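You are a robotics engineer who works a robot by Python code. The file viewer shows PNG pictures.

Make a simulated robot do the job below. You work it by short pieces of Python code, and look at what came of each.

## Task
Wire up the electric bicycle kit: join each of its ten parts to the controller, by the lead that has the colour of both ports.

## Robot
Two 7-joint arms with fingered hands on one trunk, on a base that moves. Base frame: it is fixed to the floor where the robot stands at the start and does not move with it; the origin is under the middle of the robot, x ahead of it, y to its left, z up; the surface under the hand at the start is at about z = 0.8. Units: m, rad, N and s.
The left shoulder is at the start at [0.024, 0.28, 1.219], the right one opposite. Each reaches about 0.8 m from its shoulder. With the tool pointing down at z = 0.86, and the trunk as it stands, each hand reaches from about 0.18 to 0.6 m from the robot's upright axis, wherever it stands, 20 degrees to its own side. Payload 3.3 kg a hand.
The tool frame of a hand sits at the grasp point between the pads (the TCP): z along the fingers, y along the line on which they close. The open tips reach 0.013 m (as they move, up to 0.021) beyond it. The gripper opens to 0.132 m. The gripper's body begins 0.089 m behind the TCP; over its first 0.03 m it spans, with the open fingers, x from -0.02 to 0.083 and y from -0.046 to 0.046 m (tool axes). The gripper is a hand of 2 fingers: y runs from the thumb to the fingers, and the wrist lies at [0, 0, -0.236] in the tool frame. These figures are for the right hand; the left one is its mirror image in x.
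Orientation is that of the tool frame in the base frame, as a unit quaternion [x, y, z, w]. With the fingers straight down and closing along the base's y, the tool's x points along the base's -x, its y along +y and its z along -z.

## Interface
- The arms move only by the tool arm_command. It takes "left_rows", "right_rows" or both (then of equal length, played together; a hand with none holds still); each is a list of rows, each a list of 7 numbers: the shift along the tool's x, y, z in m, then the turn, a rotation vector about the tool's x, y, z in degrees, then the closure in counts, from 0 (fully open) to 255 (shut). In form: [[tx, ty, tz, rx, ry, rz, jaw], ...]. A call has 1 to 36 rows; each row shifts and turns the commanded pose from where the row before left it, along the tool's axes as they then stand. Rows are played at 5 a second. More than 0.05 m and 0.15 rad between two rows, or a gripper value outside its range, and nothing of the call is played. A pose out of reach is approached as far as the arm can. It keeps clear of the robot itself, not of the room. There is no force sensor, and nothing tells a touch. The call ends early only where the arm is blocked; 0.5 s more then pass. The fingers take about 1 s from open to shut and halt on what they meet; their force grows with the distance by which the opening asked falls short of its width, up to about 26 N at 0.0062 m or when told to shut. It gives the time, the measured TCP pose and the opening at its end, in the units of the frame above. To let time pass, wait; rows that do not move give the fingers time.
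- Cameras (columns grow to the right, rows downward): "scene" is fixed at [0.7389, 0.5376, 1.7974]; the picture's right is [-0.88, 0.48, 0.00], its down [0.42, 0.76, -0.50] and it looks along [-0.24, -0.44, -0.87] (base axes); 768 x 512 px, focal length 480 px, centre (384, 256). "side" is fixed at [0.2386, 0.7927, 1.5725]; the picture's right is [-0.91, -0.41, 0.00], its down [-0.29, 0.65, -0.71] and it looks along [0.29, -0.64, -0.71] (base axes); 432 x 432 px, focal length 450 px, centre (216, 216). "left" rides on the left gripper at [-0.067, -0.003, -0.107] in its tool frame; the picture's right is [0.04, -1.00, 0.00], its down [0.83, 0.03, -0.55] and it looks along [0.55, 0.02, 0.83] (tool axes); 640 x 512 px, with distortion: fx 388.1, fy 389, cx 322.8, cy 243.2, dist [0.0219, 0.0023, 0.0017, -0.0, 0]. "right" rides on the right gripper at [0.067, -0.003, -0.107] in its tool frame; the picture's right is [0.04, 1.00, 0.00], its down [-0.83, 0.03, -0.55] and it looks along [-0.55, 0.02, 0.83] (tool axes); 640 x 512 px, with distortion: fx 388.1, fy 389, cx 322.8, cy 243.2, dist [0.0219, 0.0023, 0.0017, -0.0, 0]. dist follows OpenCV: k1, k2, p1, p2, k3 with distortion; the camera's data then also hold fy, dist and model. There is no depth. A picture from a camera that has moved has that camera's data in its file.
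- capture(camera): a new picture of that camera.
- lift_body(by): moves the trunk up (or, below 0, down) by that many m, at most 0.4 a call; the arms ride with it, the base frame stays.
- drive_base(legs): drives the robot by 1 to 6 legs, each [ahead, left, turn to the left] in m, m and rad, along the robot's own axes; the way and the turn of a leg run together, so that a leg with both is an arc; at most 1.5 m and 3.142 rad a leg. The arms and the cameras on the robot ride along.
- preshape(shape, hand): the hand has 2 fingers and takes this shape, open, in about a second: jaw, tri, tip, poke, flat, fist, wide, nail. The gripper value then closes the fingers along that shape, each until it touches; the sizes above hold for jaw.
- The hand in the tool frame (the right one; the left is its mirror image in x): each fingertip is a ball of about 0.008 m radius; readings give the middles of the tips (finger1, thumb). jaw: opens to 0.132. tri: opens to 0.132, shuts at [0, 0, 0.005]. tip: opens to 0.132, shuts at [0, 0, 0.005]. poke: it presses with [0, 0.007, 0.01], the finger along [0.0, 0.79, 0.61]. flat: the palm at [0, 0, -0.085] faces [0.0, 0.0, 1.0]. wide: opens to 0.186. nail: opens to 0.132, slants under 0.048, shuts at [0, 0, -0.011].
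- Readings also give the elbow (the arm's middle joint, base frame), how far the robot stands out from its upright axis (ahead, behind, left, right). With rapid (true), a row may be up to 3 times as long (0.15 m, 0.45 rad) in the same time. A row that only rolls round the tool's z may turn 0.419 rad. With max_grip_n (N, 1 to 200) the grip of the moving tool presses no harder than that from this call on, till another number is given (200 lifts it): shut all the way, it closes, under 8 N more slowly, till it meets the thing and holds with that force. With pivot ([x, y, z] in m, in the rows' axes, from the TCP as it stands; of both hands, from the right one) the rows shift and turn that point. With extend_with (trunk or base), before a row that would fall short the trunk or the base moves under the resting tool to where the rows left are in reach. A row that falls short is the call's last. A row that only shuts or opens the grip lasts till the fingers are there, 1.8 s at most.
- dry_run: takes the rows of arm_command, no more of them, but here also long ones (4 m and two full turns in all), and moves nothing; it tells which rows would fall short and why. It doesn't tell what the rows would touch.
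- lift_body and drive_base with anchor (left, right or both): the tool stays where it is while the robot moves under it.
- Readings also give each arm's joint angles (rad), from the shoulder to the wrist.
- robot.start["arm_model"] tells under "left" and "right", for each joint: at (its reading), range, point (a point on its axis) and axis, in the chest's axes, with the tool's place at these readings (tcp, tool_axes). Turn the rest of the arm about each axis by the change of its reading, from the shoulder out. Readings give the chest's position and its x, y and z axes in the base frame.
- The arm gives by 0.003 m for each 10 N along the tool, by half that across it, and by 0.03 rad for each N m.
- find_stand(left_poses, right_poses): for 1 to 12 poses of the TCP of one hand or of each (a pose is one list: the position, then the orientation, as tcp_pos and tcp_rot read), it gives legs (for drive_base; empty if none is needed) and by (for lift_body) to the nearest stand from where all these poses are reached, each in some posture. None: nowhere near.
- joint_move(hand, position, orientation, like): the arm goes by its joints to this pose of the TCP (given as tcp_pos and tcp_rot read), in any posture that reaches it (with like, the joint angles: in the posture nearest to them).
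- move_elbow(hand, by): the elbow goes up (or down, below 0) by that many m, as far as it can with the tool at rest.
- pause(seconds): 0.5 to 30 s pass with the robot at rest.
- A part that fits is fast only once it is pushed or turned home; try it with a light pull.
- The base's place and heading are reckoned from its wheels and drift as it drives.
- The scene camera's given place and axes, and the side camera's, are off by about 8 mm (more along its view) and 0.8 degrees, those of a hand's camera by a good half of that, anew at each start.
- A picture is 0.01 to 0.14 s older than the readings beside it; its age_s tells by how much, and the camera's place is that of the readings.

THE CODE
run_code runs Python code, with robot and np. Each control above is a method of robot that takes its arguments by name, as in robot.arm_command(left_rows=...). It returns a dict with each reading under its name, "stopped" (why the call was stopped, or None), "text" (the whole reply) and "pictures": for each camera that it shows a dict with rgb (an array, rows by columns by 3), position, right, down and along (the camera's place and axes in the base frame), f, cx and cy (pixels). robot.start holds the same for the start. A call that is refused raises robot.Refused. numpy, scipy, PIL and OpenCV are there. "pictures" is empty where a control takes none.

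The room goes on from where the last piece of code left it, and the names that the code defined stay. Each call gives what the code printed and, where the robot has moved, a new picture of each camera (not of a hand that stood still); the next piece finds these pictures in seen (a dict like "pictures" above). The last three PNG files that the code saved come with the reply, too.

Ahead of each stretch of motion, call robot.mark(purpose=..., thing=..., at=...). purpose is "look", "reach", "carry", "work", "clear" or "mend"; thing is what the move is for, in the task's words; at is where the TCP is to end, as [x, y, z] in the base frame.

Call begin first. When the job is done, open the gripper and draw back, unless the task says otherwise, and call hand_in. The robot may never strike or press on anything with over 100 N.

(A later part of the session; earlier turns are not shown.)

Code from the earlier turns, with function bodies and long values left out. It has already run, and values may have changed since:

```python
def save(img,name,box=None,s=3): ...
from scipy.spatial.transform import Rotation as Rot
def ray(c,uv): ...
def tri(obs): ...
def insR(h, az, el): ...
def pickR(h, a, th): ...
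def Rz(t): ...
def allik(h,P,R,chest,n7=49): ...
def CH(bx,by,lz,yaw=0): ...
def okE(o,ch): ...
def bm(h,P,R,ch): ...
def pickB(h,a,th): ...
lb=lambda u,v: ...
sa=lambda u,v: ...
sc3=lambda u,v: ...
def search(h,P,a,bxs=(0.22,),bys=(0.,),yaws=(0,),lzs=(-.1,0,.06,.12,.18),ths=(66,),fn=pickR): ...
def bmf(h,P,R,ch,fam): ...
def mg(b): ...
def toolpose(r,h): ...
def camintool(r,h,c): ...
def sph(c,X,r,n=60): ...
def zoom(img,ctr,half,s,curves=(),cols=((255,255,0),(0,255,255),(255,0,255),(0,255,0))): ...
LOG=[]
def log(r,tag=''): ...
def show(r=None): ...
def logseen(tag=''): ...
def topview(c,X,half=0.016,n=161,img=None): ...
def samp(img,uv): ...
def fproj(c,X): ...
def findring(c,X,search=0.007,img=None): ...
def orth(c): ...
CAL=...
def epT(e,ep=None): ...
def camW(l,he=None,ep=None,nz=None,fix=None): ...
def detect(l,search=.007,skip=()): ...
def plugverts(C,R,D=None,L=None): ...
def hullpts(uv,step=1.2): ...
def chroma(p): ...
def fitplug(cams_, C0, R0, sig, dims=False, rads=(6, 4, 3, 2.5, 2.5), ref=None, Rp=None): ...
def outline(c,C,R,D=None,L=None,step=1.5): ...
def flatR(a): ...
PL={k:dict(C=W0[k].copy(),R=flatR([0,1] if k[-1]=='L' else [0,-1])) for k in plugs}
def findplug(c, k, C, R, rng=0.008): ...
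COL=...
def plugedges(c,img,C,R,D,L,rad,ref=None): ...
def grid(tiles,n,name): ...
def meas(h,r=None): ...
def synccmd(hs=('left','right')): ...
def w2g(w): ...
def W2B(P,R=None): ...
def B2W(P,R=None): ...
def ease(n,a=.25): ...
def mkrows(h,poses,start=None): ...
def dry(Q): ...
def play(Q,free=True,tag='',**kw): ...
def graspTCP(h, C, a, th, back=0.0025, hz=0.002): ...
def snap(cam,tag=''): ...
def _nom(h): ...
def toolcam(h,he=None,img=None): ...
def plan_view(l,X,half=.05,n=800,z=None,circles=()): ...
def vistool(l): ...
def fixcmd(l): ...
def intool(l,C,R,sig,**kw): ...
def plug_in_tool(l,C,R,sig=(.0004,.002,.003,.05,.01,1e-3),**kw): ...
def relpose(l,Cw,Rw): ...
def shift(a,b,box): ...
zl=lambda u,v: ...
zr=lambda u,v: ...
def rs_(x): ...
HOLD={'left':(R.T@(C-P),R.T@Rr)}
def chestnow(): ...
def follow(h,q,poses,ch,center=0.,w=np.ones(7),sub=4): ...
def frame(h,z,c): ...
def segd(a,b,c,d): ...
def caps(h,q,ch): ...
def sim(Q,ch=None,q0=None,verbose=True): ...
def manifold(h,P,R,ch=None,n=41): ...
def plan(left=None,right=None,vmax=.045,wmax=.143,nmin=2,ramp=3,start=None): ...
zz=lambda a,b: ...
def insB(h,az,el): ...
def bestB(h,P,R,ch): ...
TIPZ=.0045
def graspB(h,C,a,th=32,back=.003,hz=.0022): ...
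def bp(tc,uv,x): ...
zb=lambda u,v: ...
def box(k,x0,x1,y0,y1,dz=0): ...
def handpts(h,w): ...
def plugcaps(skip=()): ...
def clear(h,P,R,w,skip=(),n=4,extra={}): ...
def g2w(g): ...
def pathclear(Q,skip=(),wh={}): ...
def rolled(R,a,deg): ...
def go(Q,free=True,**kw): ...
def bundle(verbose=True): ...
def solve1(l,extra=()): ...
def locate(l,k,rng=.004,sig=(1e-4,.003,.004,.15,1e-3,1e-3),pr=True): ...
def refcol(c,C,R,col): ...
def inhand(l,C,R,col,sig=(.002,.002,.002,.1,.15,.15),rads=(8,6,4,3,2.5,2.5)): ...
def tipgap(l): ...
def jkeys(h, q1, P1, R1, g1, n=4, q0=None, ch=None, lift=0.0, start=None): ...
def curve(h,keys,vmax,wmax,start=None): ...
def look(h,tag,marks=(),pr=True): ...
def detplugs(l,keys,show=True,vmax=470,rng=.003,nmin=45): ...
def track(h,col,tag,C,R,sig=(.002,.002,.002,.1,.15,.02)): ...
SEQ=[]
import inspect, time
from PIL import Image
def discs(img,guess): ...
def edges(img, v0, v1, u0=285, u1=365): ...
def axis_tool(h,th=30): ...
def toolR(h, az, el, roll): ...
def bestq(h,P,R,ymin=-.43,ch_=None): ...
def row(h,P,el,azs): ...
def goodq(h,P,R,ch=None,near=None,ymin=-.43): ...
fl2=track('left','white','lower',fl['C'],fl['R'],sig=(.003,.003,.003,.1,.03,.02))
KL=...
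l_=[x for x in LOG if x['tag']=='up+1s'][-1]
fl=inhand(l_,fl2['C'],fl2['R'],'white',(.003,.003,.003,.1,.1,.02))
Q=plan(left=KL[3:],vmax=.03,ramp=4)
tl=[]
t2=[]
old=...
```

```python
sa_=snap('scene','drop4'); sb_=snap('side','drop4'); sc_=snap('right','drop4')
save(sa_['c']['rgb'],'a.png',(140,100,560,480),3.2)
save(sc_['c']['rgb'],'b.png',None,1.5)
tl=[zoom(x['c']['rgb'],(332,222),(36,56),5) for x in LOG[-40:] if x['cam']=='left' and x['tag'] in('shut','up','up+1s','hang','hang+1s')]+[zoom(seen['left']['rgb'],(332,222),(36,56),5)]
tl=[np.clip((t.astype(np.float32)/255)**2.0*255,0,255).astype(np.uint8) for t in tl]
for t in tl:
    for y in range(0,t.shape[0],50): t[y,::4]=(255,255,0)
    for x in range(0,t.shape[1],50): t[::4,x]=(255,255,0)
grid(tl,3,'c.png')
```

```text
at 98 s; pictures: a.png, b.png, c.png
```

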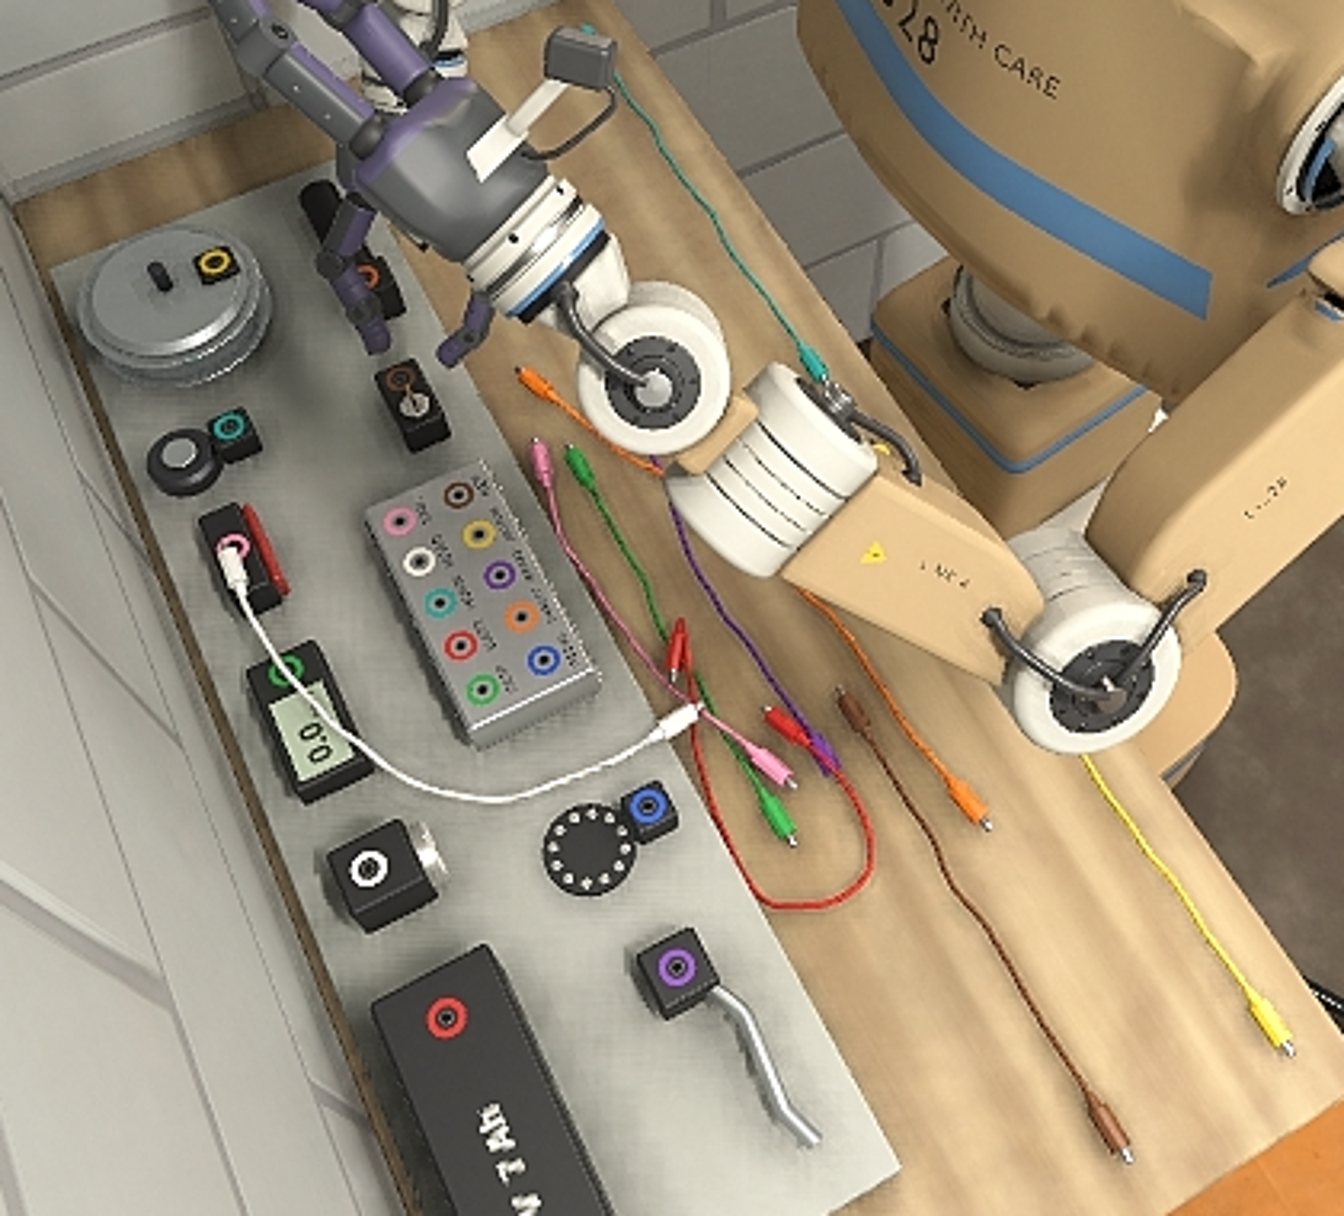

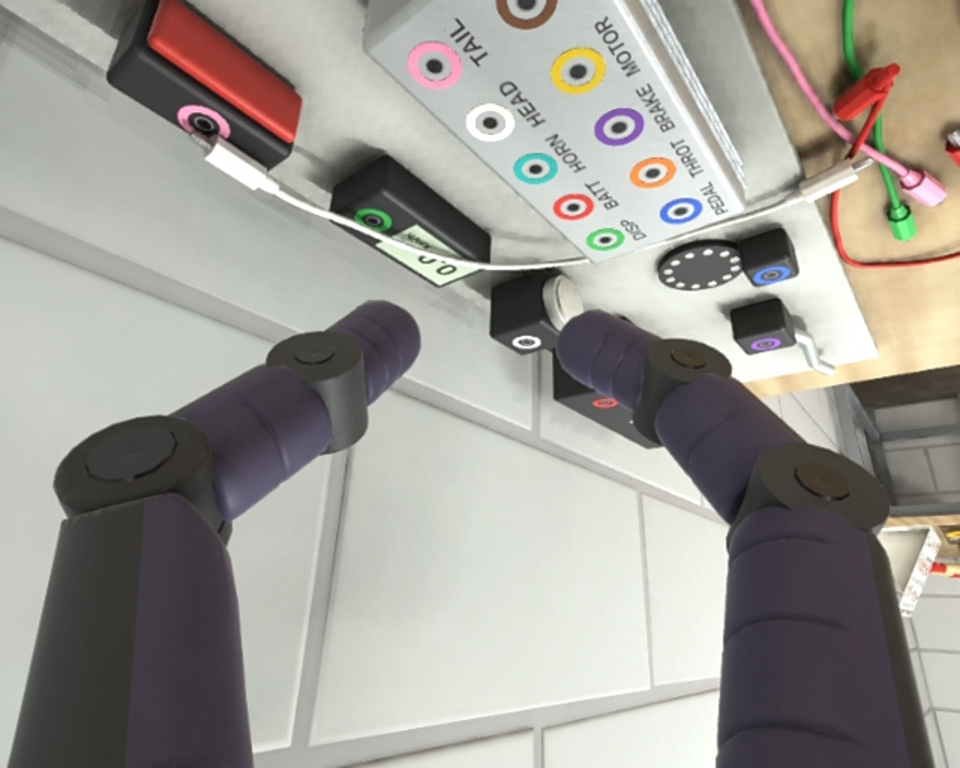

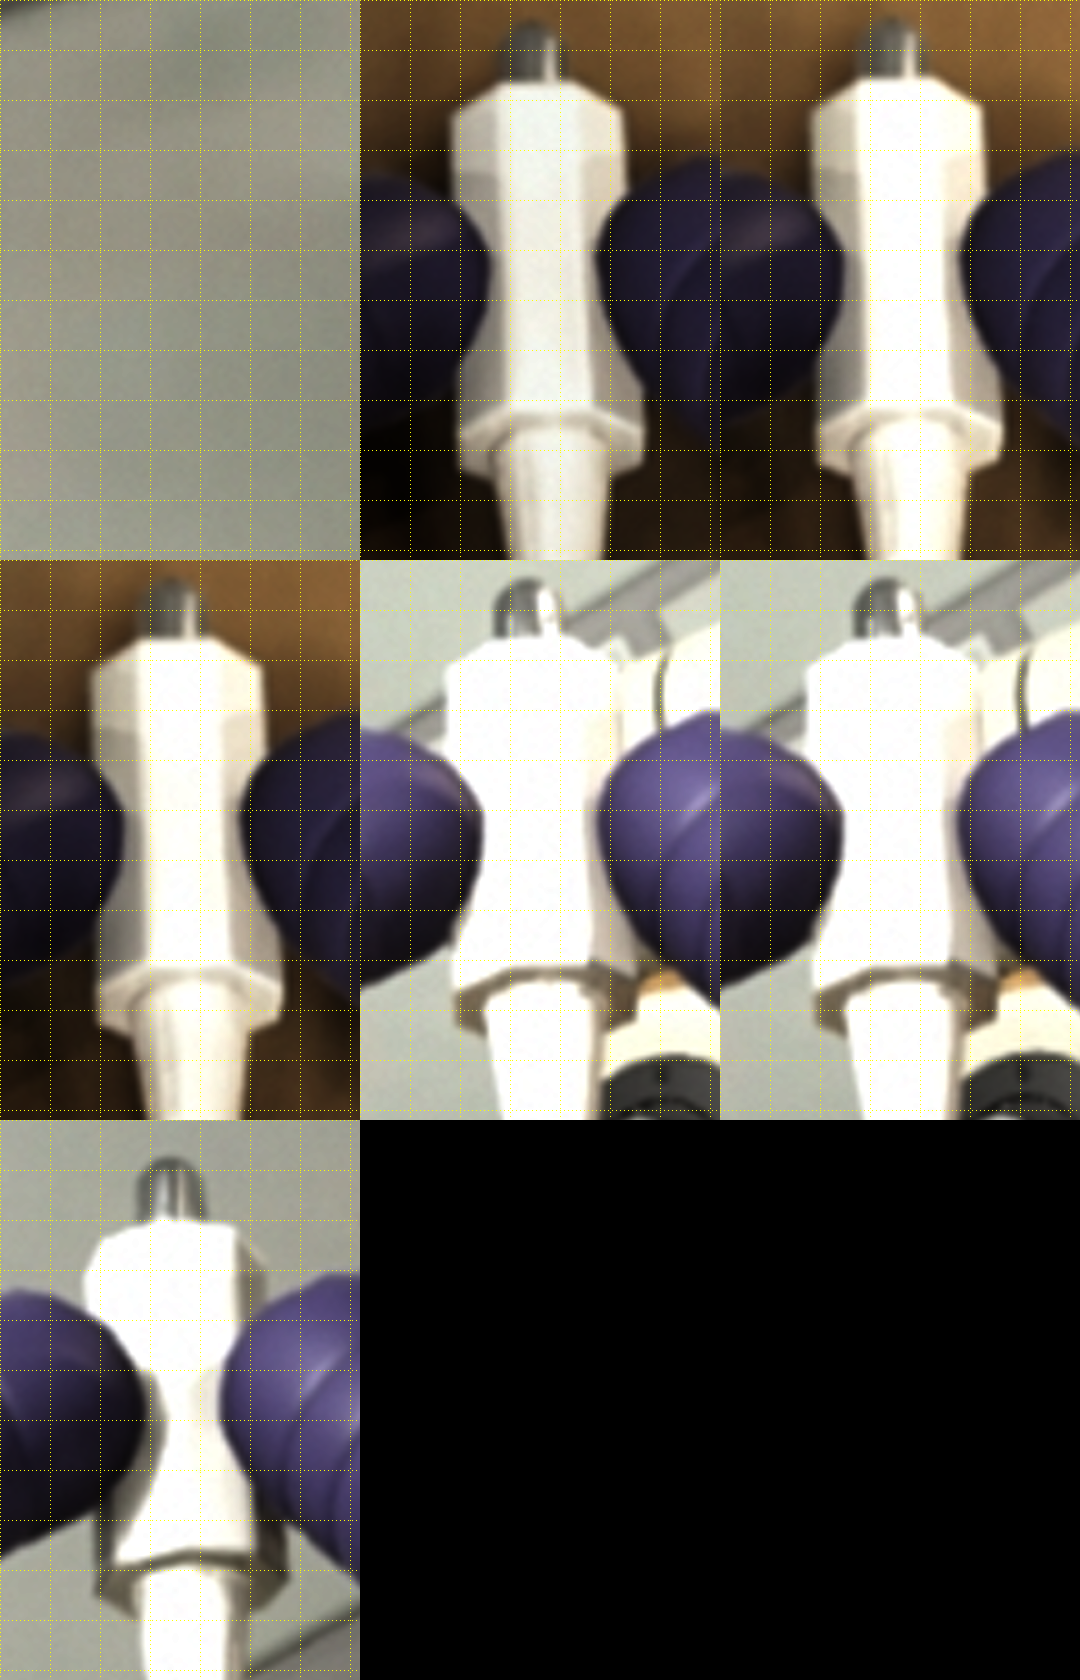

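```python
tl=[]
for i in (23,26):
    l=LOG[i]; c=camW(l); P=np.array(l['r']['left_tcp_pos']); R=Rot.from_quat(l['r']['left_tcp_rot']).as_matrix()
    u=fproj(c,P+R@[0,0,-.012]); print(i,u,np.round(R.T@(c['position']-P),3))
    t=zoom(c['rgb'],u,(130,70),6); tl.append(np.clip((t/255.)**.65*255,0,255).astype(np.uint8))
grid(tl,1,'a.png')
t=zoom(LOG[27]['c']['rgb'],(325,300),(310,110),2.5); Image.fromarray(np.clip((t/255.)**.7*255,0,255).astype(np.uint8)).save('b.png')
```

```text
23 [84.52111577 56.61992538] [-0.114  0.096 -0.018]
26 [84.00524703 56.39802089] [-0.114  0.096 -0.018]
at 98 s; pictures: a.png, b.png
```

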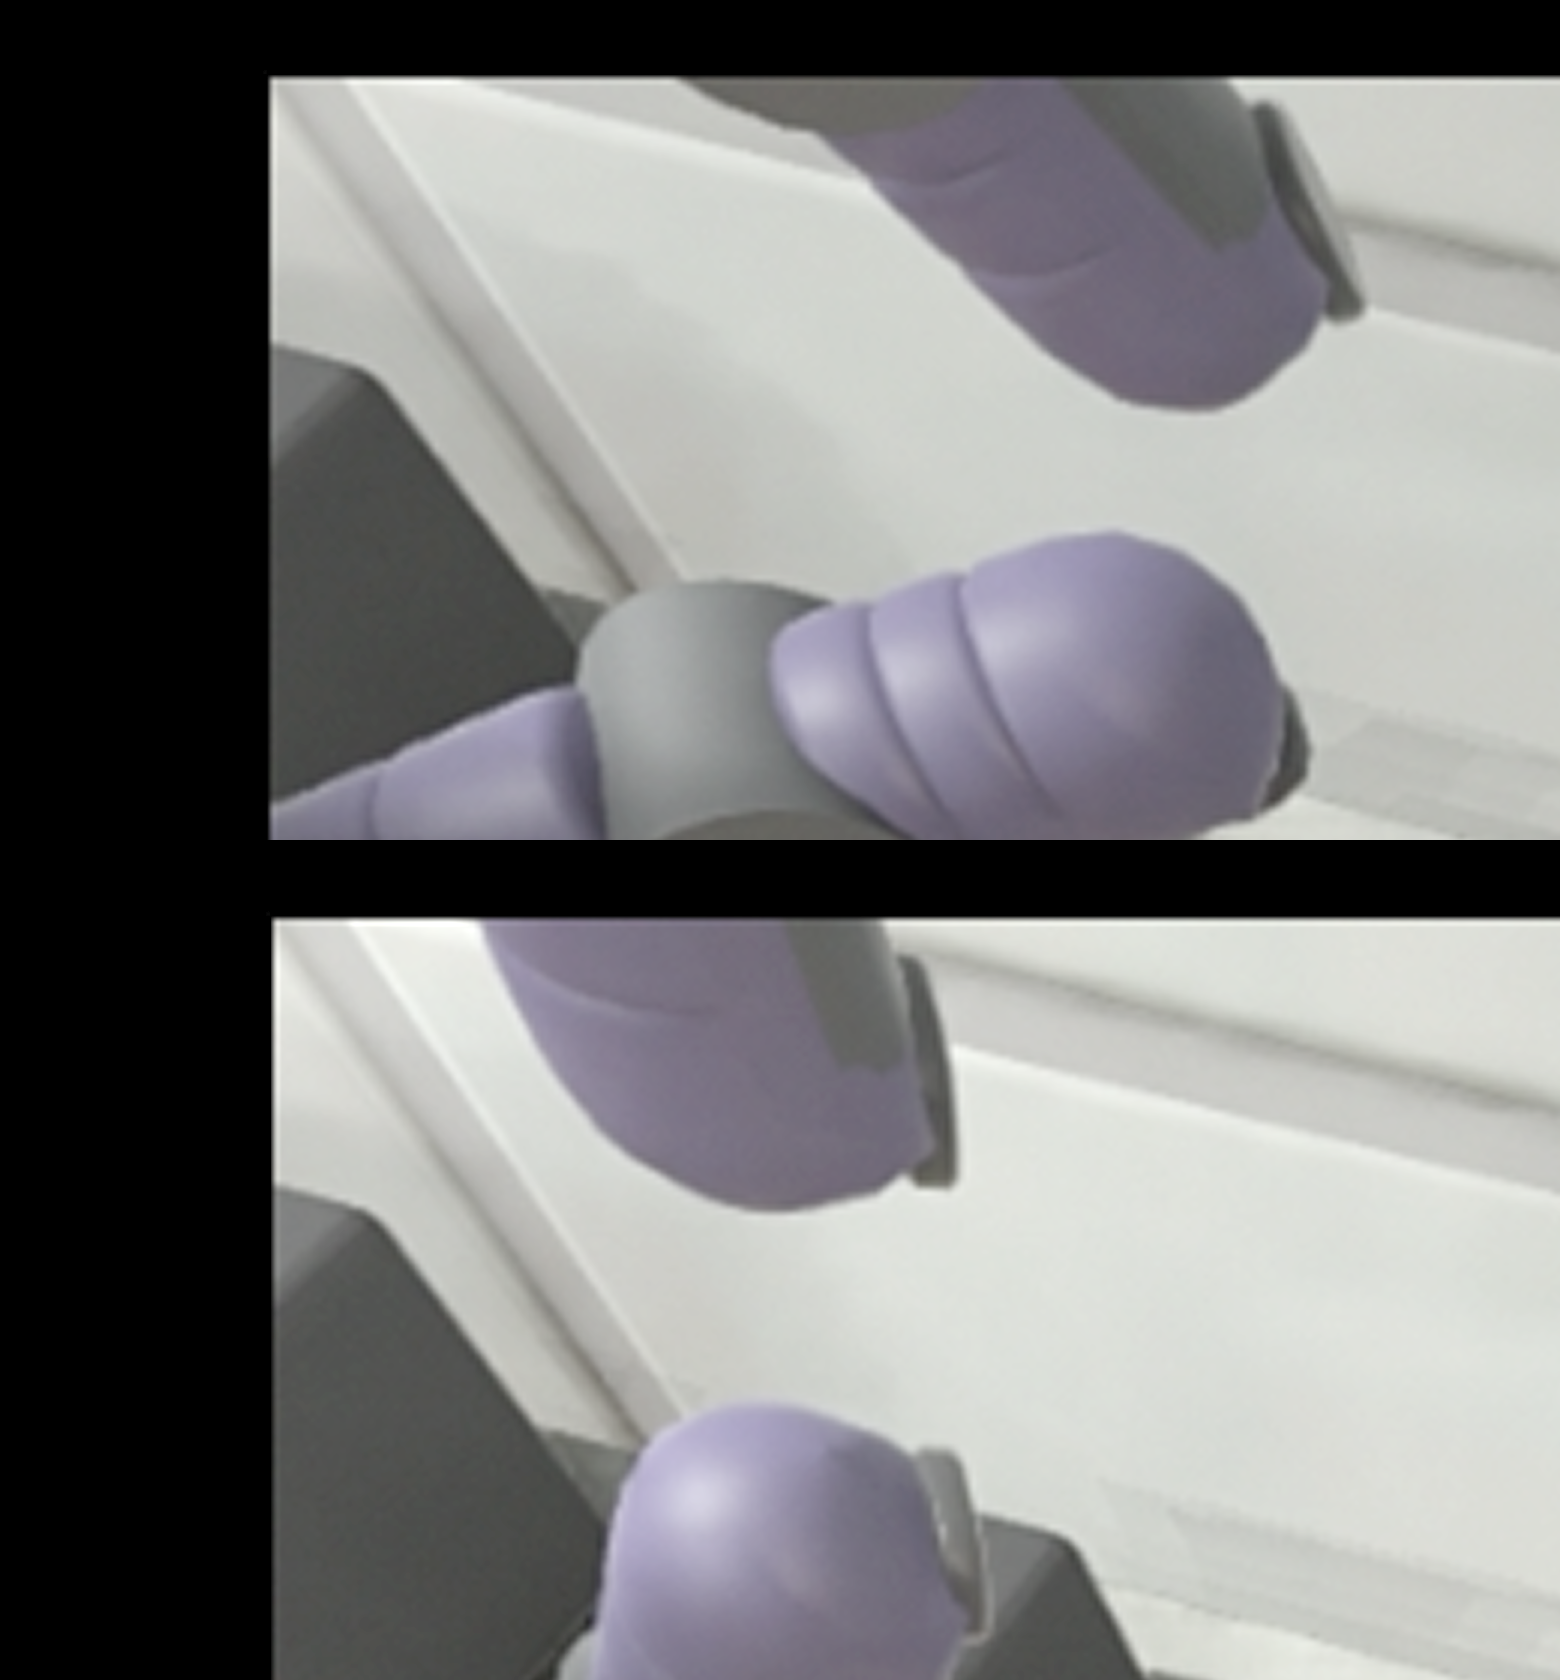

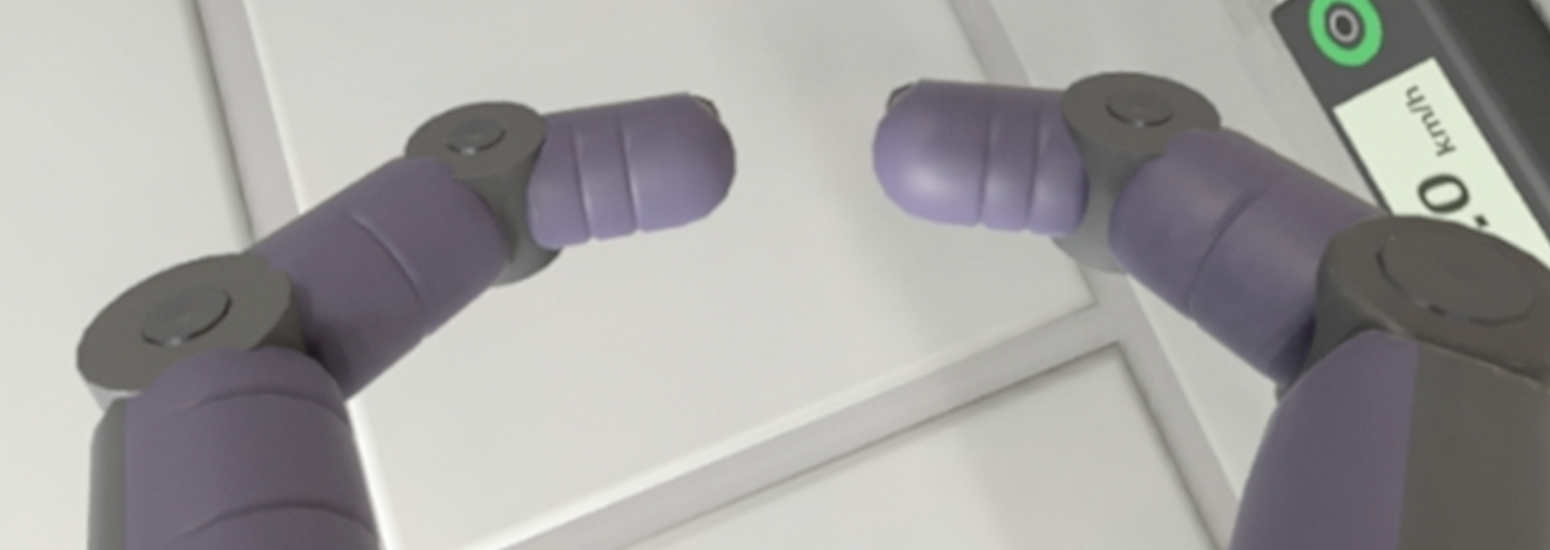

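```python
def mg_(h,P,R,ymin=-.43):
    o=bestq(h,P,R,ymin); return '  . ' if o is None else '%4.2f'%o[7]
print('insR  az(inward +): -40 -20 0 20 40 60 80')
for k in ('c_pink','c_teal','c_green','c_brown','c_blue','p_yellow','p_orange','p_teal','p_green','p_white','p_red','p_blue'):
    for h in('left','right'):
        if k[0]=='p' and (h=='left')!=(CAL['W'][k][1]>.1): continue
        sg=1 if h=='right' else -1
        print(k.ljust(8),h[0],' | '.join('el%d '%el+' '.join(mg_(h,CAL['W'][k]+[0,0,.017],insR(h,sg*az,el)) for az in(-40,-20,0,20,40,60,80)) for el in(20,35,60)))
print('pickB th22, az (inward +): 0 30 60 90 110 130 150 170')
for P in([.45,-.3],[.45,-.15],[.45,0],[.45,.15],[.45,.3],[.55,-.3],[.55,-.15],[.55,0],[.55,.15],[.55,.3]):
    s=''
    for h in('left','right'):
        sg=1 if h=='right' else -1
        s+=' | '+h[0]+' '+' '.join(mg_(h,np.r_[P,.81],pickB(h,np.array([np.cos(np.radians(sg*az)),np.sin(np.radians(sg*az)),0]),22)) for az in(0,30,60,90,110,130,150,170))
    print(str(P).ljust(14),s)
```

```text
insR  az(inward +): -40 -20 0 20 40 60 80
c_pink   l el20   .    .  0.06 0.36 0.46 0.46 0.27 | el35   .    .  0.13 0.35 0.46 0.45 0.30 | el60   .    .    .  0.06 0.13 0.09   . 
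c_pink   r el20 0.12 0.17 0.36 0.48 0.49 0.46 0.46 | el35 0.12 0.22 0.45 0.45 0.49 0.45 0.50 | el60 0.13 0.21 0.39 0.47 0.45 0.20 0.37
c_teal   l el20   .  0.05 0.30 0.47 0.47 0.46 0.46 | el35   .  0.13 0.37 0.45 0.46 0.47 0.46 | el60   .  0.05 0.16 0.31 0.34 0.36 0.22
c_teal   r el20   .  0.13 0.37 0.47 0.46 0.45 0.47 | el35   .  0.23 0.45 0.45 0.46 0.46 0.47 | el60 0.03 0.19 0.29 0.42 0.45 0.30 0.37
c_green  l el20   .  0.30 0.47 0.46 0.49 0.47 0.48 | el35 0.12 0.37 0.45 0.45 0.46 0.49 0.45 | el60 0.11 0.24 0.36 0.45 0.35 0.35 0.43
c_green  r el20   .    .  0.13 0.39 0.46 0.47 0.45 | el35   .    .  0.20 0.43 0.46 0.47 0.47 | el60   .    .  0.08 0.21 0.34 0.33 0.34
c_brown  l el20   .    .  0.08 0.38 0.46 0.45 0.46 | el35   .    .  0.17 0.40 0.46 0.46 0.46 | el60   .    .  0.02 0.13 0.23 0.25 0.18
c_brown  r el20   .  0.03 0.21 0.49 0.46 0.47 0.52 | el35   .  0.09 0.32 0.45 0.46 0.51 0.45 | el60 0.06 0.19 0.36 0.46 0.46 0.25 0.27
c_blue   l el20 0.10 0.25 0.36 0.46 0.49 0.47 0.48 | el35 0.16 0.31 0.45 0.45 0.46 0.48 0.48 | el60 0.18 0.27 0.36 0.50 0.40 0.25 0.45
c_blue   r el20   .    .  0.13 0.33 0.48 0.46 0.49 | el35   .    .  0.22 0.44 0.45 0.47 0.48 | el60   .    .  0.12 0.21 0.38 0.38 0.31
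p_yellow r el20 0.21 0.48 0.45 0.49 0.33 0.02   .  | el35 0.29 0.45 0.49 0.51 0.16 0.03 0.45 | el60 0.31 0.38 0.35 0.28 0.16 0.06 0.39
p_orange r el20   .  0.31 0.38   .  0.57   .    .  | el35   .  0.21 0.24 0.31 0.13   .    .  | el60 0.11 0.20 0.28 0.21 0.03   .    . 
p_teal   r el20 0.39 0.45 0.47 0.49 0.49 0.48   .  | el35 0.39 0.45 0.48 0.47 0.47 0.50 0.48 | el60 0.38 0.46 0.45 0.49 0.33 0.43 0.45
p_green  r el20   .    .  0.32 0.46 0.46 0.45   .  | el35   .    .  0.37 0.45 0.45 0.46   .  | el60   .    .  0.18 0.30 0.35 0.24   . 
p_white  l el20   .  0.36 0.47 0.46 0.46   .    .  | el35   .  0.39 0.45 0.46 0.46   .    .  | el60   .  0.19 0.32 0.36 0.25   .    . 
p_red    l el20 0.45 0.45 0.45 0.45 0.46   .    .  | el35 0.45 0.45 0.45 0.47 0.46   .    .  | el60 0.33 0.45 0.45 0.46 0.42   .    . 
p_blue   l el20 0.08 0.27 0.47 0.52 0.45 0.47 0.47 | el35 0.15 0.40 0.45 0.48 0.47 0.50 0.47 | el60 0.30 0.36 0.46 0.45 0.18 0.35 0.47
pickB th22, az (inward +): 0 30 60 90 110 130 150 170
[0.45, -0.3]    | l   .    .    .    .    .    .    .    .  | r   .    .    .    .    .  0.24   .    . 
[0.45, -0.15]   | l   .    .  0.47 0.46 0.32   .    .    .  | r   .    .    .    .    .  0.38 0.36   . 
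[0.45, 0]       | l   .  0.61 0.58 0.53 0.51 0.42   .    .  | r   .  0.38 0.47 0.55 0.55 0.53 0.44 0.03
[0.45, 0.15]    | l 0.03 0.42 0.56 0.45 0.52 0.38   .    .  | r   .    .  0.47 0.48 0.46 0.38   .    . 
[0.45, 0.3]     | l 0.06 0.53 0.82 0.47 0.35 0.10   .    .  | r   .    .    .  0.21 0.02   .    .    . 
[0.55, -0.3]    | l   .    .    .    .    .    .    .    .  | r   .    .    .    .  0.37 0.11   .    . 
[0.55, -0.15]   | l   .  0.11 0.45 0.34   .    .    .    .  | r 0.11   .  0.05   .  0.34 0.34   .    . 
[0.55, 0]       | l 0.12 0.48 0.50 0.50 0.46   .    .    .  | r 0.01 0.58 0.49 0.52 0.47 0.49   .    . 
[0.55, 0.15]    | l 0.54 0.55 0.55 0.51 0.48   .    .    .  | r   .  0.17 0.47 0.46 0.46   .    .    . 
[0.55, 0.3]     | l 0.52 0.66 0.51 0.50   .    .    .    .  | r   .    .  0.07 0.05   .    .    .    .
at 98 s; pictures: none, as the robot has not moved
```

```python
for k in PL:
    if k.startswith(('white','red')): continue
    s=''
    for h in('left','right'):
        s+=' | '+h[0]+' R '+' '.join(mg_(h,PL[k]['C'],pickR(h,PL[k]['R'][:,2],th)) for th in(60,70,90))+' B '+' '.join(mg_(h,PL[k]['C'],pickB(h,PL[k]['R'][:,2],th)) for th in(22,45,70))
    print(k.ljust(9),np.round(PL[k]['C'][:2],2),s)
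lr=look('right','white fallen'); ls_=snap('scene','white fallen')
cr=camW(lr); cs=camW(ls_)
grid([zoom(cr['rgb'],(155,105),(50,40),8),zoom(cr['rgb'],(570,95),(70,70),640/140)[:,:],],1,'a.png') if False else None
save(cr['rgb'],'a.png',(100,60,220,150),8); save(cr['rgb'],'b.png',(500,20,640,190),7); save(cs['rgb'],'c.png',(320,280,430,390),9)
```

```text
teal_R    [ 0.38 -0.45]  | l R   .    .    .  B   .    .    .  | r R   .    .    .  B   .    .    . 
teal_L    [ 0.38 -0.05]  | l R   .    .    .  B   .    .    .  | r R   .    .  0.17 B   .    .  0.14
yellow_R  [0.38 0.05]  | l R 0.28 0.30 0.12 B 0.58 0.35 0.10 | r R   .    .    .  B   .    .    . 
yellow_L  [0.38 0.52]  | l R 0.17 0.16 0.29 B   .  0.09 0.13 | r R   .    .    .  B   .    .    . 
blue_R    [ 0.49 -0.3 ]  | l R   .    .    .  B   .    .    .  | r R   .  0.13   .  B   .    .  0.20
blue_L    [0.49 0.01]  | l R   .    .  0.00 B   .    .    .  | r R 0.50 0.53 0.24 B 0.50 0.48 0.15
purple_R  [ 0.53 -0.23]  | l R   .    .    .  B 0.04   .    .  | r R 0.11 0.10   .  B   .    .  0.20
purple_L  [0.53 0.23]  | l R   .  0.00 0.20 B   .    .  0.26 | r R 0.03   .    .  B 0.41 0.27   . 
orange_R  [ 0.58 -0.14]  | l R 0.08   .    .  B 0.45 0.31   .  | r R   .    .  0.20 B   .    .  0.23
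orange_L  [0.46 0.31]  | l R 0.05   .  0.25 B   .    .  0.10 | r R   .    .    .  B 0.16   .    . 
green_R   [ 0.58 -0.05]  | l R 0.32 0.15   .  B 0.46 0.46 0.15 | r R   .    .  0.05 B   .    .  0.04
green_L   [0.58 0.26]  | l R 0.05 0.18 0.36 B 0.03   .  0.25 | r R   .    .    .  B 0.20 0.06   . 
pink_R    [ 0.6  -0.07]  | l R   .    .    .  B   .  0.05   .  | r R 0.03   .  0.25 B   .    .  0.05
pink_L    [0.56 0.22]  | l R   .    .  0.00 B   .    .  0.24 | r R   .    .    .  B   .  0.04   . 
brown_R   [0.5  0.21]  | l R 0.56 0.49 0.42 B 0.46 0.54 0.45 | r R   .    .    .  B   .    .    . 
brown_L   [0.5  0.52]  | l R 0.18 0.25 0.41 B   .  0.11 0.28 | r R   .    .    .  B   .    .    . 
right marks ['c_yellow', 'c_purple', 'c_orange', 'c_blue', 'c_pink', 'c_white', 'c_teal', 'c_red', 'c_green', 'p_white', 'p_red', 'p_blue', 'p_purple'] [] err 0.19 nz [-0.7 -1.5 -1.6  0.3  1.9 -2.3]
at 98 s; pictures: a.png, b.png, c.png
```

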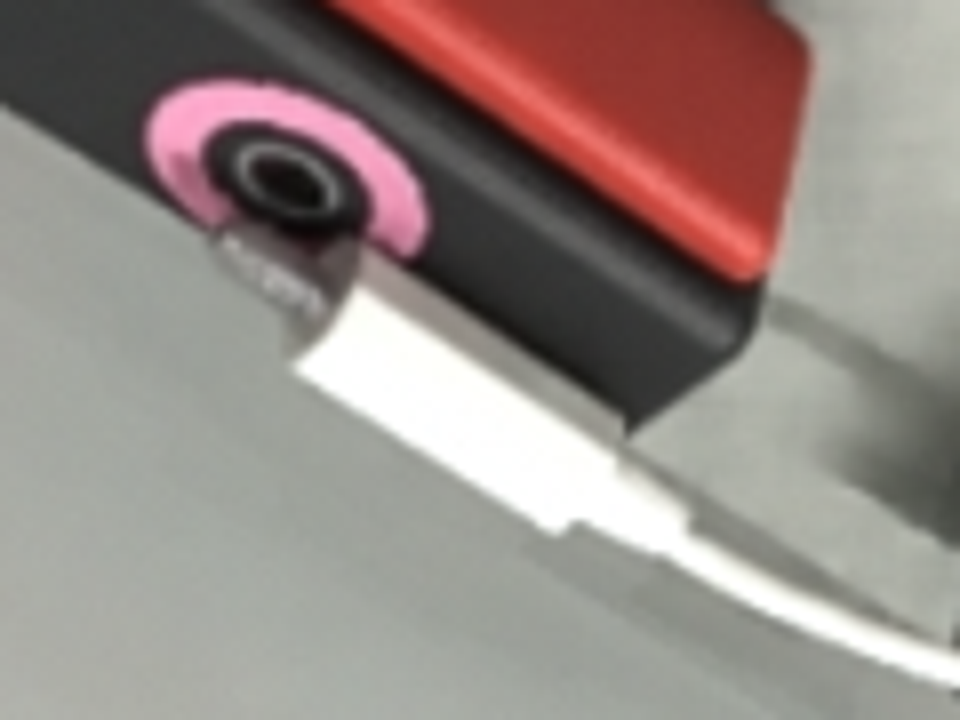

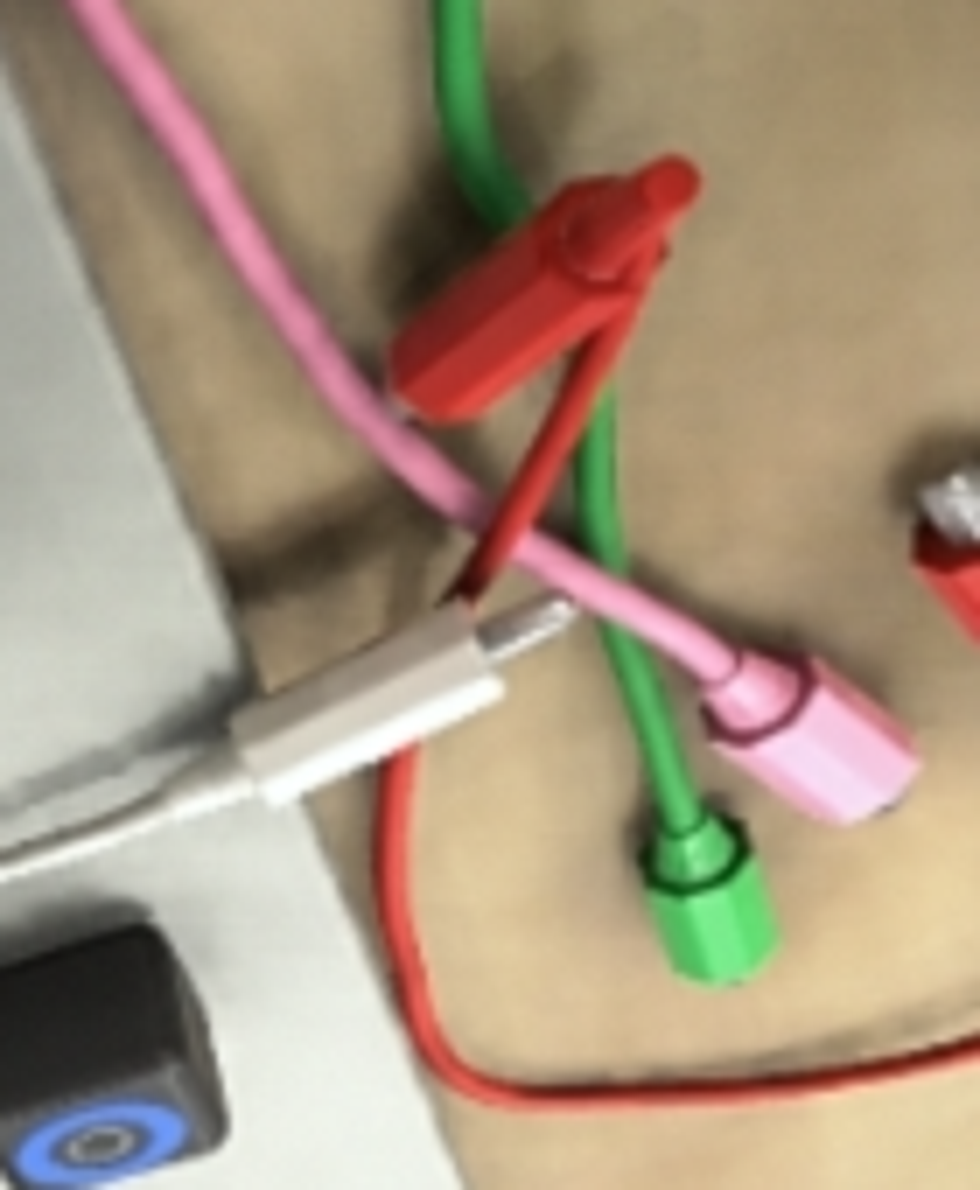

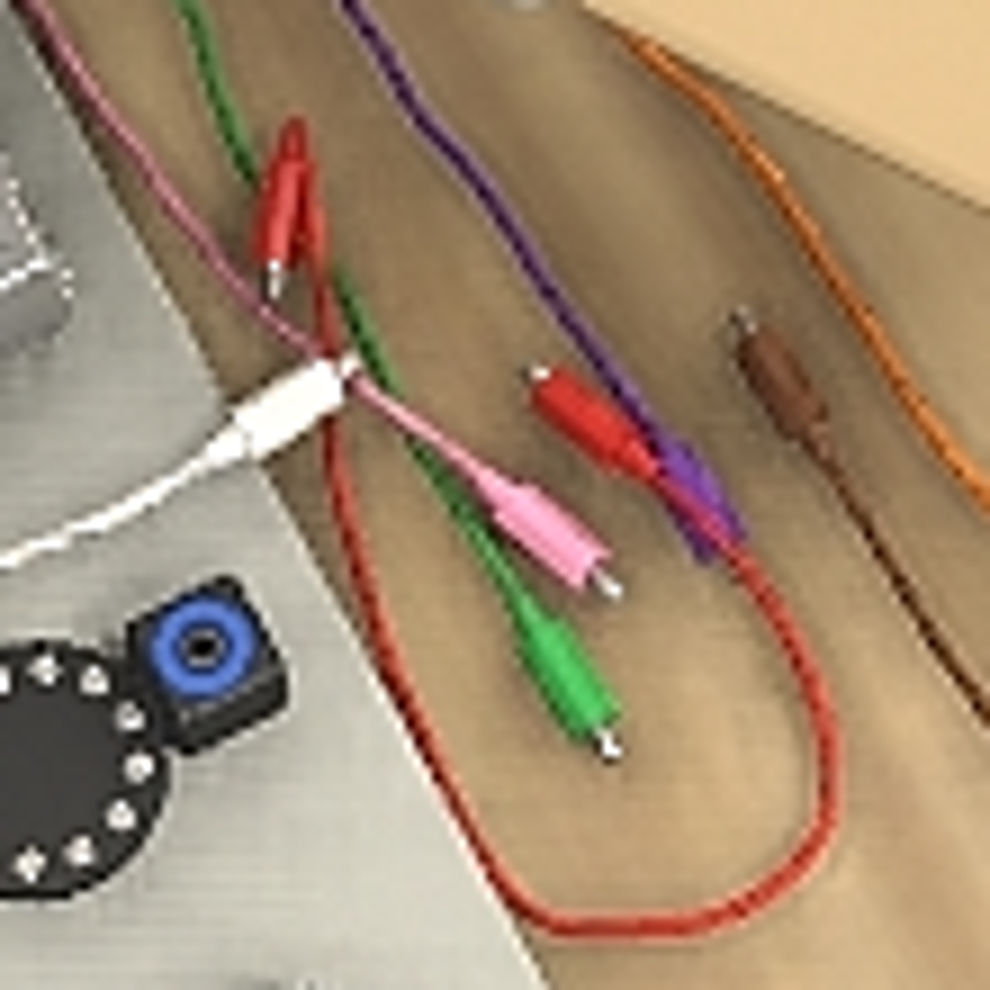

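```python
def ridge(img,pts,col,half=3.5,step=2.):
    # refine a hand-drawn polyline to the middle of a cord
    pts=np.array(pts,float); d=np.r_[0,np.cumsum(np.linalg.norm(np.diff(pts,axis=0),axis=1))]; s=np.arange(0,d[-1],step)
    from scipy.interpolate import CubicSpline
    cs=CubicSpline(d,pts); p=cs(s); t=cs(s,1); t/=np.linalg.norm(t,axis=1)[:,None]; n=np.c_[-t[:,1],t[:,0]]; o=np.linspace(-half,half,29)
    pr=samp(img.astype(np.float32),p[:,None]+o[None,:,None]*n[:,None])
    sc=pr.min(2) if col=='white' else -np.linalg.norm(chroma(pr.reshape(-1,3))[:,:3]-chroma(np.array(COL[col],float))[:3],axis=1).reshape(pr.shape[:2])
    w=np.maximum(sc-(sc.max(1,keepdims=True)+sc.min(1,keepdims=True))/2,0); off=(w*o).sum(1)/(w.sum(1)+1e-9)
    from scipy.ndimage import median_filter,gaussian_filter1d
    return p+gaussian_filter1d(median_filter(off,5),1.5)[:,None]*n
def cord3d(c1,p1,c2,p2):
    R2=np.array([ray(c2,u)[1] for u in p2]); o2=np.array(c2['position']); out=[]
    for u in p1:
        o,v=ray(c1,u); n=np.cross(v,o2-o); n/=np.linalg.norm(n); e=R2@n; j=np.nonzero(e[:-1]*e[1:]<=0)[0]; best=None
        for i in j:
            t=e[i]/(e[i]-e[i+1]); X=tri([(c1,u),(c2,p2[i]*(1-t)+p2[i+1]*t)])[0]
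            if X[2]>.795 and (best is None or (out and np.linalg.norm(X-out[-1])<np.linalg.norm(best-out[-1]))): best=X
        if best is not None: out.append(best)
    return np.array(out)
ps=ridge(cs['rgb'],np.array([(245,605),(275,665),(320,722),(380,772),(440,795),(500,799),(570,778),(640,746)])/3.2+[140,100]-.35,'white',2.5,1.)
pr_=ridge(cr['rgb'],np.array([(282,192),(330,217),(400,243),(470,263),(540,265),(620,251),(700,230),(780,206)])/1.5,'white',4,4.)
CW=cord3d(cr,pr_,cs,ps); s_=np.r_[0,np.cumsum(np.linalg.norm(np.diff(CW,axis=0),axis=1))]
print(np.round(np.c_[s_,CW][::5],3))
def fit2(cams,C,a,col,sig=(.004,.004,.004,.25,.25,.4)):
    a=np.array(a,float)/np.linalg.norm(a); u=np.cross(a,[0,0,1.]) if abs(a[2])<.95 else np.cross(a,[1.,0,0]); u/=np.linalg.norm(u); R=np.array([np.cross(u,a),u,a]).T
    return fitplug(cams,np.array(C,float),R,list(sig),rads=(5,4,3,2.5,2.5),ref=refcol(cams[0],np.array(C,float),R,col))
for nm,col,(r0,r1),(s0,s1) in (('w2','white',((500+255/7,20+765/7),(500+485/7,20+655/7)),((320+240/9,280+435/9),(320+335/9,280+380/9))),('rB','red',((500+600/7,20+235/7),(500+425/7,20+385/7)),((320+290/9,280+165/9),(320+275/9,280+255/9)))):
    A=tri([(cr,np.array(r0)-.4),(cs,np.array(s0)-.4)]); B=tri([(cr,np.array(r1)-.4),(cs,np.array(s1)-.4)]); print(nm,np.round(A[0],4),np.round(B[0],4),np.linalg.norm(A[0]-B[0]),A[1],B[1])
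```

```text
[[ 0.     0.83  -0.031  0.854]
 [ 0.017  0.829 -0.014  0.852]
 [ 0.034  0.827  0.003  0.85 ]
 [ 0.053  0.824  0.021  0.848]
 [ 0.072  0.819  0.039  0.848]
 [ 0.093  0.815  0.06   0.845]
 [ 0.115  0.809  0.081  0.843]
 [ 0.139  0.798  0.099  0.839]
 [ 0.161  0.787  0.118  0.834]
 [ 0.183  0.773  0.134  0.829]
 [ 0.205  0.757  0.148  0.825]
 [ 0.225  0.74   0.158  0.82 ]
 [ 0.245  0.721  0.165  0.818]
 [ 0.265  0.702  0.167  0.818]
 [ 0.283  0.684  0.169  0.818]
 [ 0.301  0.666  0.172  0.819]
 [ 0.318  0.649  0.173  0.82 ]]
w2 [0.6209 0.1693 0.8191] [0.595  0.1669 0.817 ] 0.026135544168609186 [array([-0.1,  0. ]), array([ 0., -0.])] [array([ 0.7, -0.2]), array([-0.2,  0.1])]
rB [0.5773 0.1099 0.8138] [0.5925 0.1274 0.8086] 0.023764729031570814 [array([-0.6,  0.2]), array([ 0.1, -0.1])] [array([ 2.2, -0.6]), array([-0.6,  0.3])]
at 98 s; pictures: none, as the robot has not moved
```

```python
fw2=fit2([cr,cs],[.608,.168,.818],[-1,-.09,-.05],'white'); print(np.round(fw2['C'],4),np.round(fw2['R'][:,2],3),fw2['n'],fw2['med'])
a2=fw2['R'][:,2]
for h in('left','right'):
    for th in(35,45,55,65,75,90,105,120):
        s=''
        for nm,F in(('B',pickB),('R',pickR)):
            for ro in(-20,0,20):
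                R=rolled(F(h,a2,th),a2,ro); o=bestq(h,fw2['C'],R); s+=' | %s%+3d '%(nm,ro)+('m%.2f q7 %4.1f'%(o[7],o[6]) if o is not None else '.'.ljust(13))
        print(h[0],'%3d'%th,s)
grid([zoom(cr['rgb'],(560,100),(70,70),6,[outline(cr,fw2['C'],fw2['R'])]),plan_view(ls_,(0.58,0.16),.07,840)],2,'a.png')
```

```text
[0.6083 0.1678 0.8171] [-0.987 -0.142 -0.073] 46 0.0728345955612767
l  35  | B-20 .             | B +0 .             | B+20 .             | R-20 .             | R +0 .             | R+20 .            
l  45  | B-20 .             | B +0 .             | B+20 .             | R-20 .             | R +0 .             | R+20 .            
l  55  | B-20 .             | B +0 .             | B+20 .             | R-20 .             | R +0 .             | R+20 .            
l  65  | B-20 .             | B +0 m0.15 q7 -0.8 | B+20 m0.17 q7 -0.9 | R-20 .             | R +0 m0.15 q7  2.4 | R+20 m0.18 q7  2.3
l  75  | B-20 m0.06 q7 -0.8 | B +0 m0.16 q7 -0.1 | B+20 m0.46 q7  0.9 | R-20 m0.06 q7  2.4 | R +0 m0.05 q7  3.0 | R+20 m0.46 q7 -2.2
l  90  | B-20 .             | B +0 m0.41 q7  1.3 | B+20 m0.48 q7  1.0 | R-20 .             | R +0 m0.40 q7 -1.8 | R+20 m0.47 q7 -2.1
l 105  | B-20 m0.10 q7  1.5 | B +0 m0.41 q7  1.5 | B+20 m0.52 q7  1.0 | R-20 m0.11 q7 -1.6 | R +0 m0.42 q7 -1.6 | R+20 m0.50 q7 -2.1
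l 120  | B-20 m0.16 q7 -0.5 | B +0 m0.40 q7 -0.7 | B+20 m0.46 q7  0.7 | R-20 m0.16 q7  2.6 | R +0 m0.40 q7  2.5 | R+20 m0.46 q7 -2.5
r  35  | B-20 .             | B +0 .             | B+20 .             | R-20 .             | R +0 .             | R+20 .            
r  45  | B-20 .             | B +0 .             | B+20 .             | R-20 .             | R +0 .             | R+20 .            
r  55  | B-20 .             | B +0 .             | B+20 .             | R-20 .             | R +0 .             | R+20 .            
r  65  | B-20 .             | B +0 .             | B+20 .             | R-20 .             | R +0 .             | R+20 .            
r  75  | B-20 .             | B +0 .             | B+20 .             | R-20 .             | R +0 .             | R+20 .            
r  90  | B-20 .             | B +0 .             | B+20 .             | R-20 .             | R +0 .             | R+20 .            
r 105  | B-20 m0.16 q7  0.9 | B +0 .             | B+20 .             | R-20 m0.16 q7 -2.2 | R +0 .             | R+20 .            
r 120  | B-20 m0.25 q7  0.5 | B +0 .             | B+20 .             | R-20 m0.25 q7 -2.6 | R +0 .             | R+20 .
at 98 s; pictures: a.png
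```

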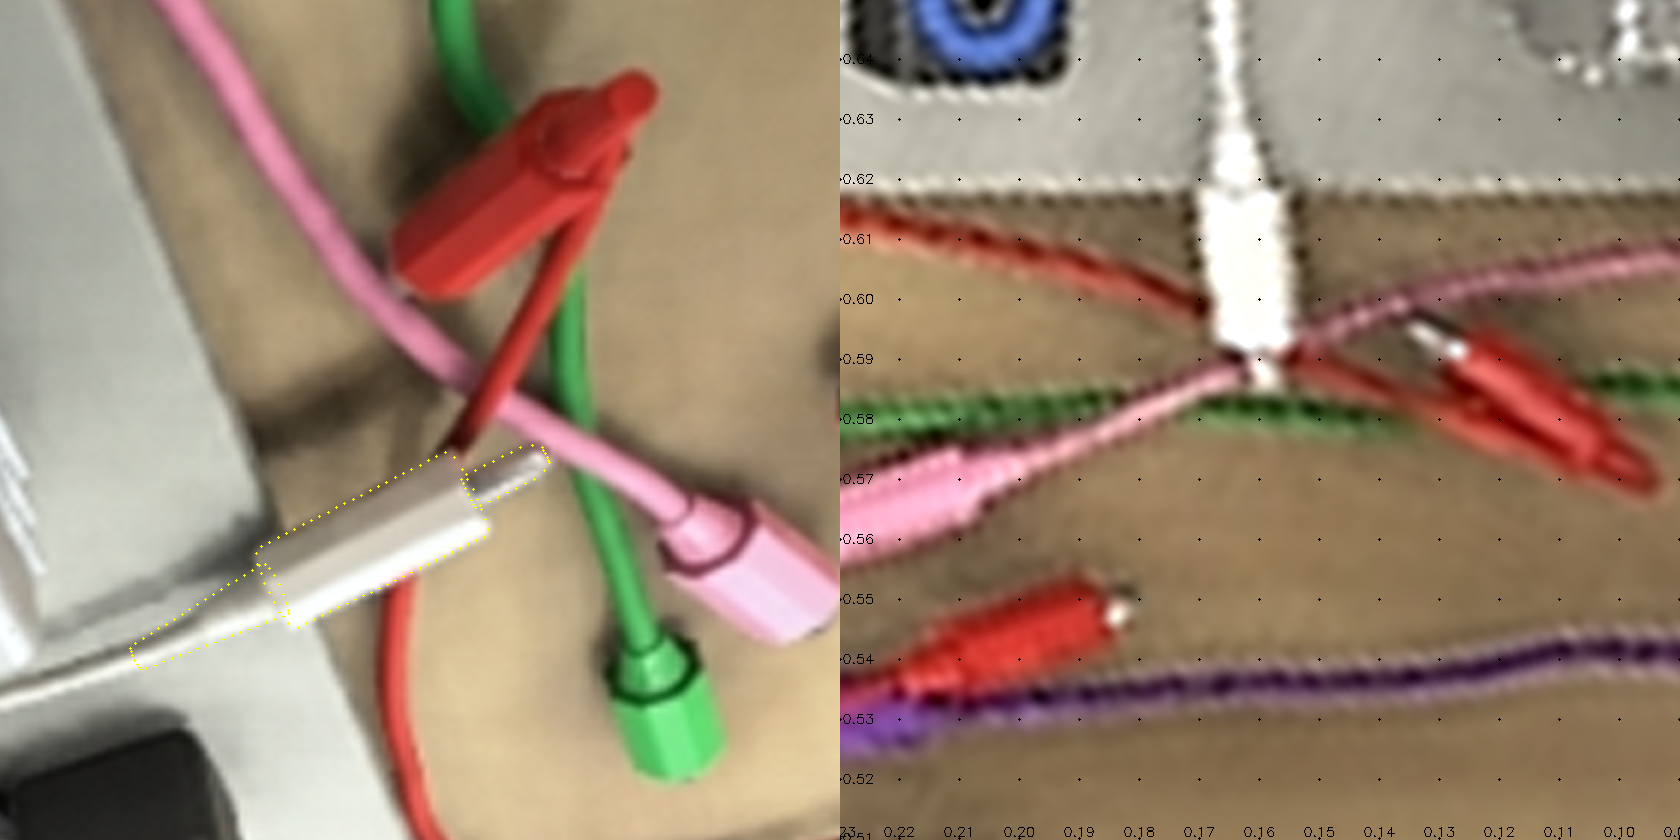

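```python
for kk in('white_R','white_L'): PL[kk]['moved']=True
PL['white_L'].update(C=fw2['C'],R=fw2['R']); PL['white_R'].update(C=np.array([.829,-.062,.854]),R=flatR([0,-1,0]))
PL['red_R'].update(C=np.array([.585,.119,.811]),R=flatR([.6,.8,0])); PL['pink_L']['C']=np.array([.564,.222,CAL['zp']])
def tilt_grip(h,a,th,up,cam='R'):
    # tool th deg off the pin direction a, leaning from 'up'; camera on the cord side (R) or the pin side (B)
    a=np.array(a,float)/np.linalg.norm(a); u=np.array(up,float); u=u-a*(u@a); u/=np.linalg.norm(u); t=np.radians(th)
    z=a*np.cos(t)-u*np.sin(t); c=-a*np.sin(t)-u*np.cos(t); return frame(h,z,c if cam=='R' else -c)
for th in(62,66,70):
    for ro in(0,8,14):
        R=rolled(tilt_grip('left',a2,th,[0,0,1]),a2,ro); P=fw2['C']-a2*.002-R[:,2]*TIPZ; o=bestq('left',P,R)
        print(th,ro,np.round(R[:,2],2),None if o is None else np.round(o,2),clear('left',P,R,.022,skip=('white_L',),n=3))
```

```text
62 0 [-0.4  -0.06 -0.91] [ 1.08 -0.25  0.12  0.3  -0.6  -1.82  2.4   0.15  0.46  0.25  1.11] [(-1.0, 'ctrl', 'tmid'), (1.0, 'plate', 'tball'), (6.9, 'table', 'fnail')]
62 8 [-0.38 -0.18 -0.91] [ 1.07 -0.21  0.28  0.31 -0.79 -1.82  2.45  0.18  0.46  0.26  1.1 ] [(3.3, 'plate', 'tball'), (4.3, 'table', 'fnail'), (7.3, 'ctrl', 'tmid')]
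62 14 [-0.37 -0.27 -0.89] [ 1.03 -0.19  0.41  0.37 -0.84 -1.86  2.4   0.15  0.46  0.27  1.09] [(2.5, 'table', 'fnail'), (2.8, 'plate', 'fball'), (6.4, 'pedal', 'fmid')]
66 0 [-0.34 -0.05 -0.94] [ 1.05 -0.25  0.19  0.37 -0.94 -1.86  2.7   0.15  0.46  0.25  1.1 ] [(1.0, 'plate', 'tball'), (1.4, 'ctrl', 'tmid'), (6.9, 'table', 'fnail')]
66 8 [-0.32 -0.17 -0.93] [ 1.09 -0.18  0.28  0.26 -1.11 -1.76  2.75  0.22  0.46  0.27  1.1 ] [(3.3, 'plate', 'tball'), (4.3, 'table', 'fnail'), (9.3, 'ctrl', 'tmid')]
66 14 [-0.31 -0.27 -0.91] [ 1.05 -0.16  0.42  0.32 -1.17 -1.81  2.7   0.19  0.46  0.28  1.09] [(2.4, 'table', 'fnail'), (2.8, 'plate', 'fball'), (9.7, 'pedal', 'fmid')]
70 0 [-0.27 -0.04 -0.96] [ 1.   -0.26  0.27  0.47 -1.18 -1.93  2.9   0.07  0.45  0.24  1.08] [(1.0, 'plate', 'tball'), (4.1, 'ctrl', 'tmid'), (6.9, 'table', 'fnail')]
70 8 [-0.25 -0.17 -0.95] [ 1.55 -0.1  -2.24  0.72 -1.13  0.75 -2.25  0.3   0.48  0.26  1.19] [(3.0, 'plate', 'tnail'), (4.3, 'table', 'fnail'), (11.5, 'ctrl', 'tmid')]
70 14 [-0.24 -0.26 -0.93] [ 1.55  0.01 -2.17  0.84 -1.05  0.72 -2.25  0.4   0.48  0.3   1.19] [(2.4, 'table', 'fnail'), (2.8, 'plate', 'fball'), (13.0, 'pedal', 'fmid')]
at 98 s; pictures: none, as the robot has not moved
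```

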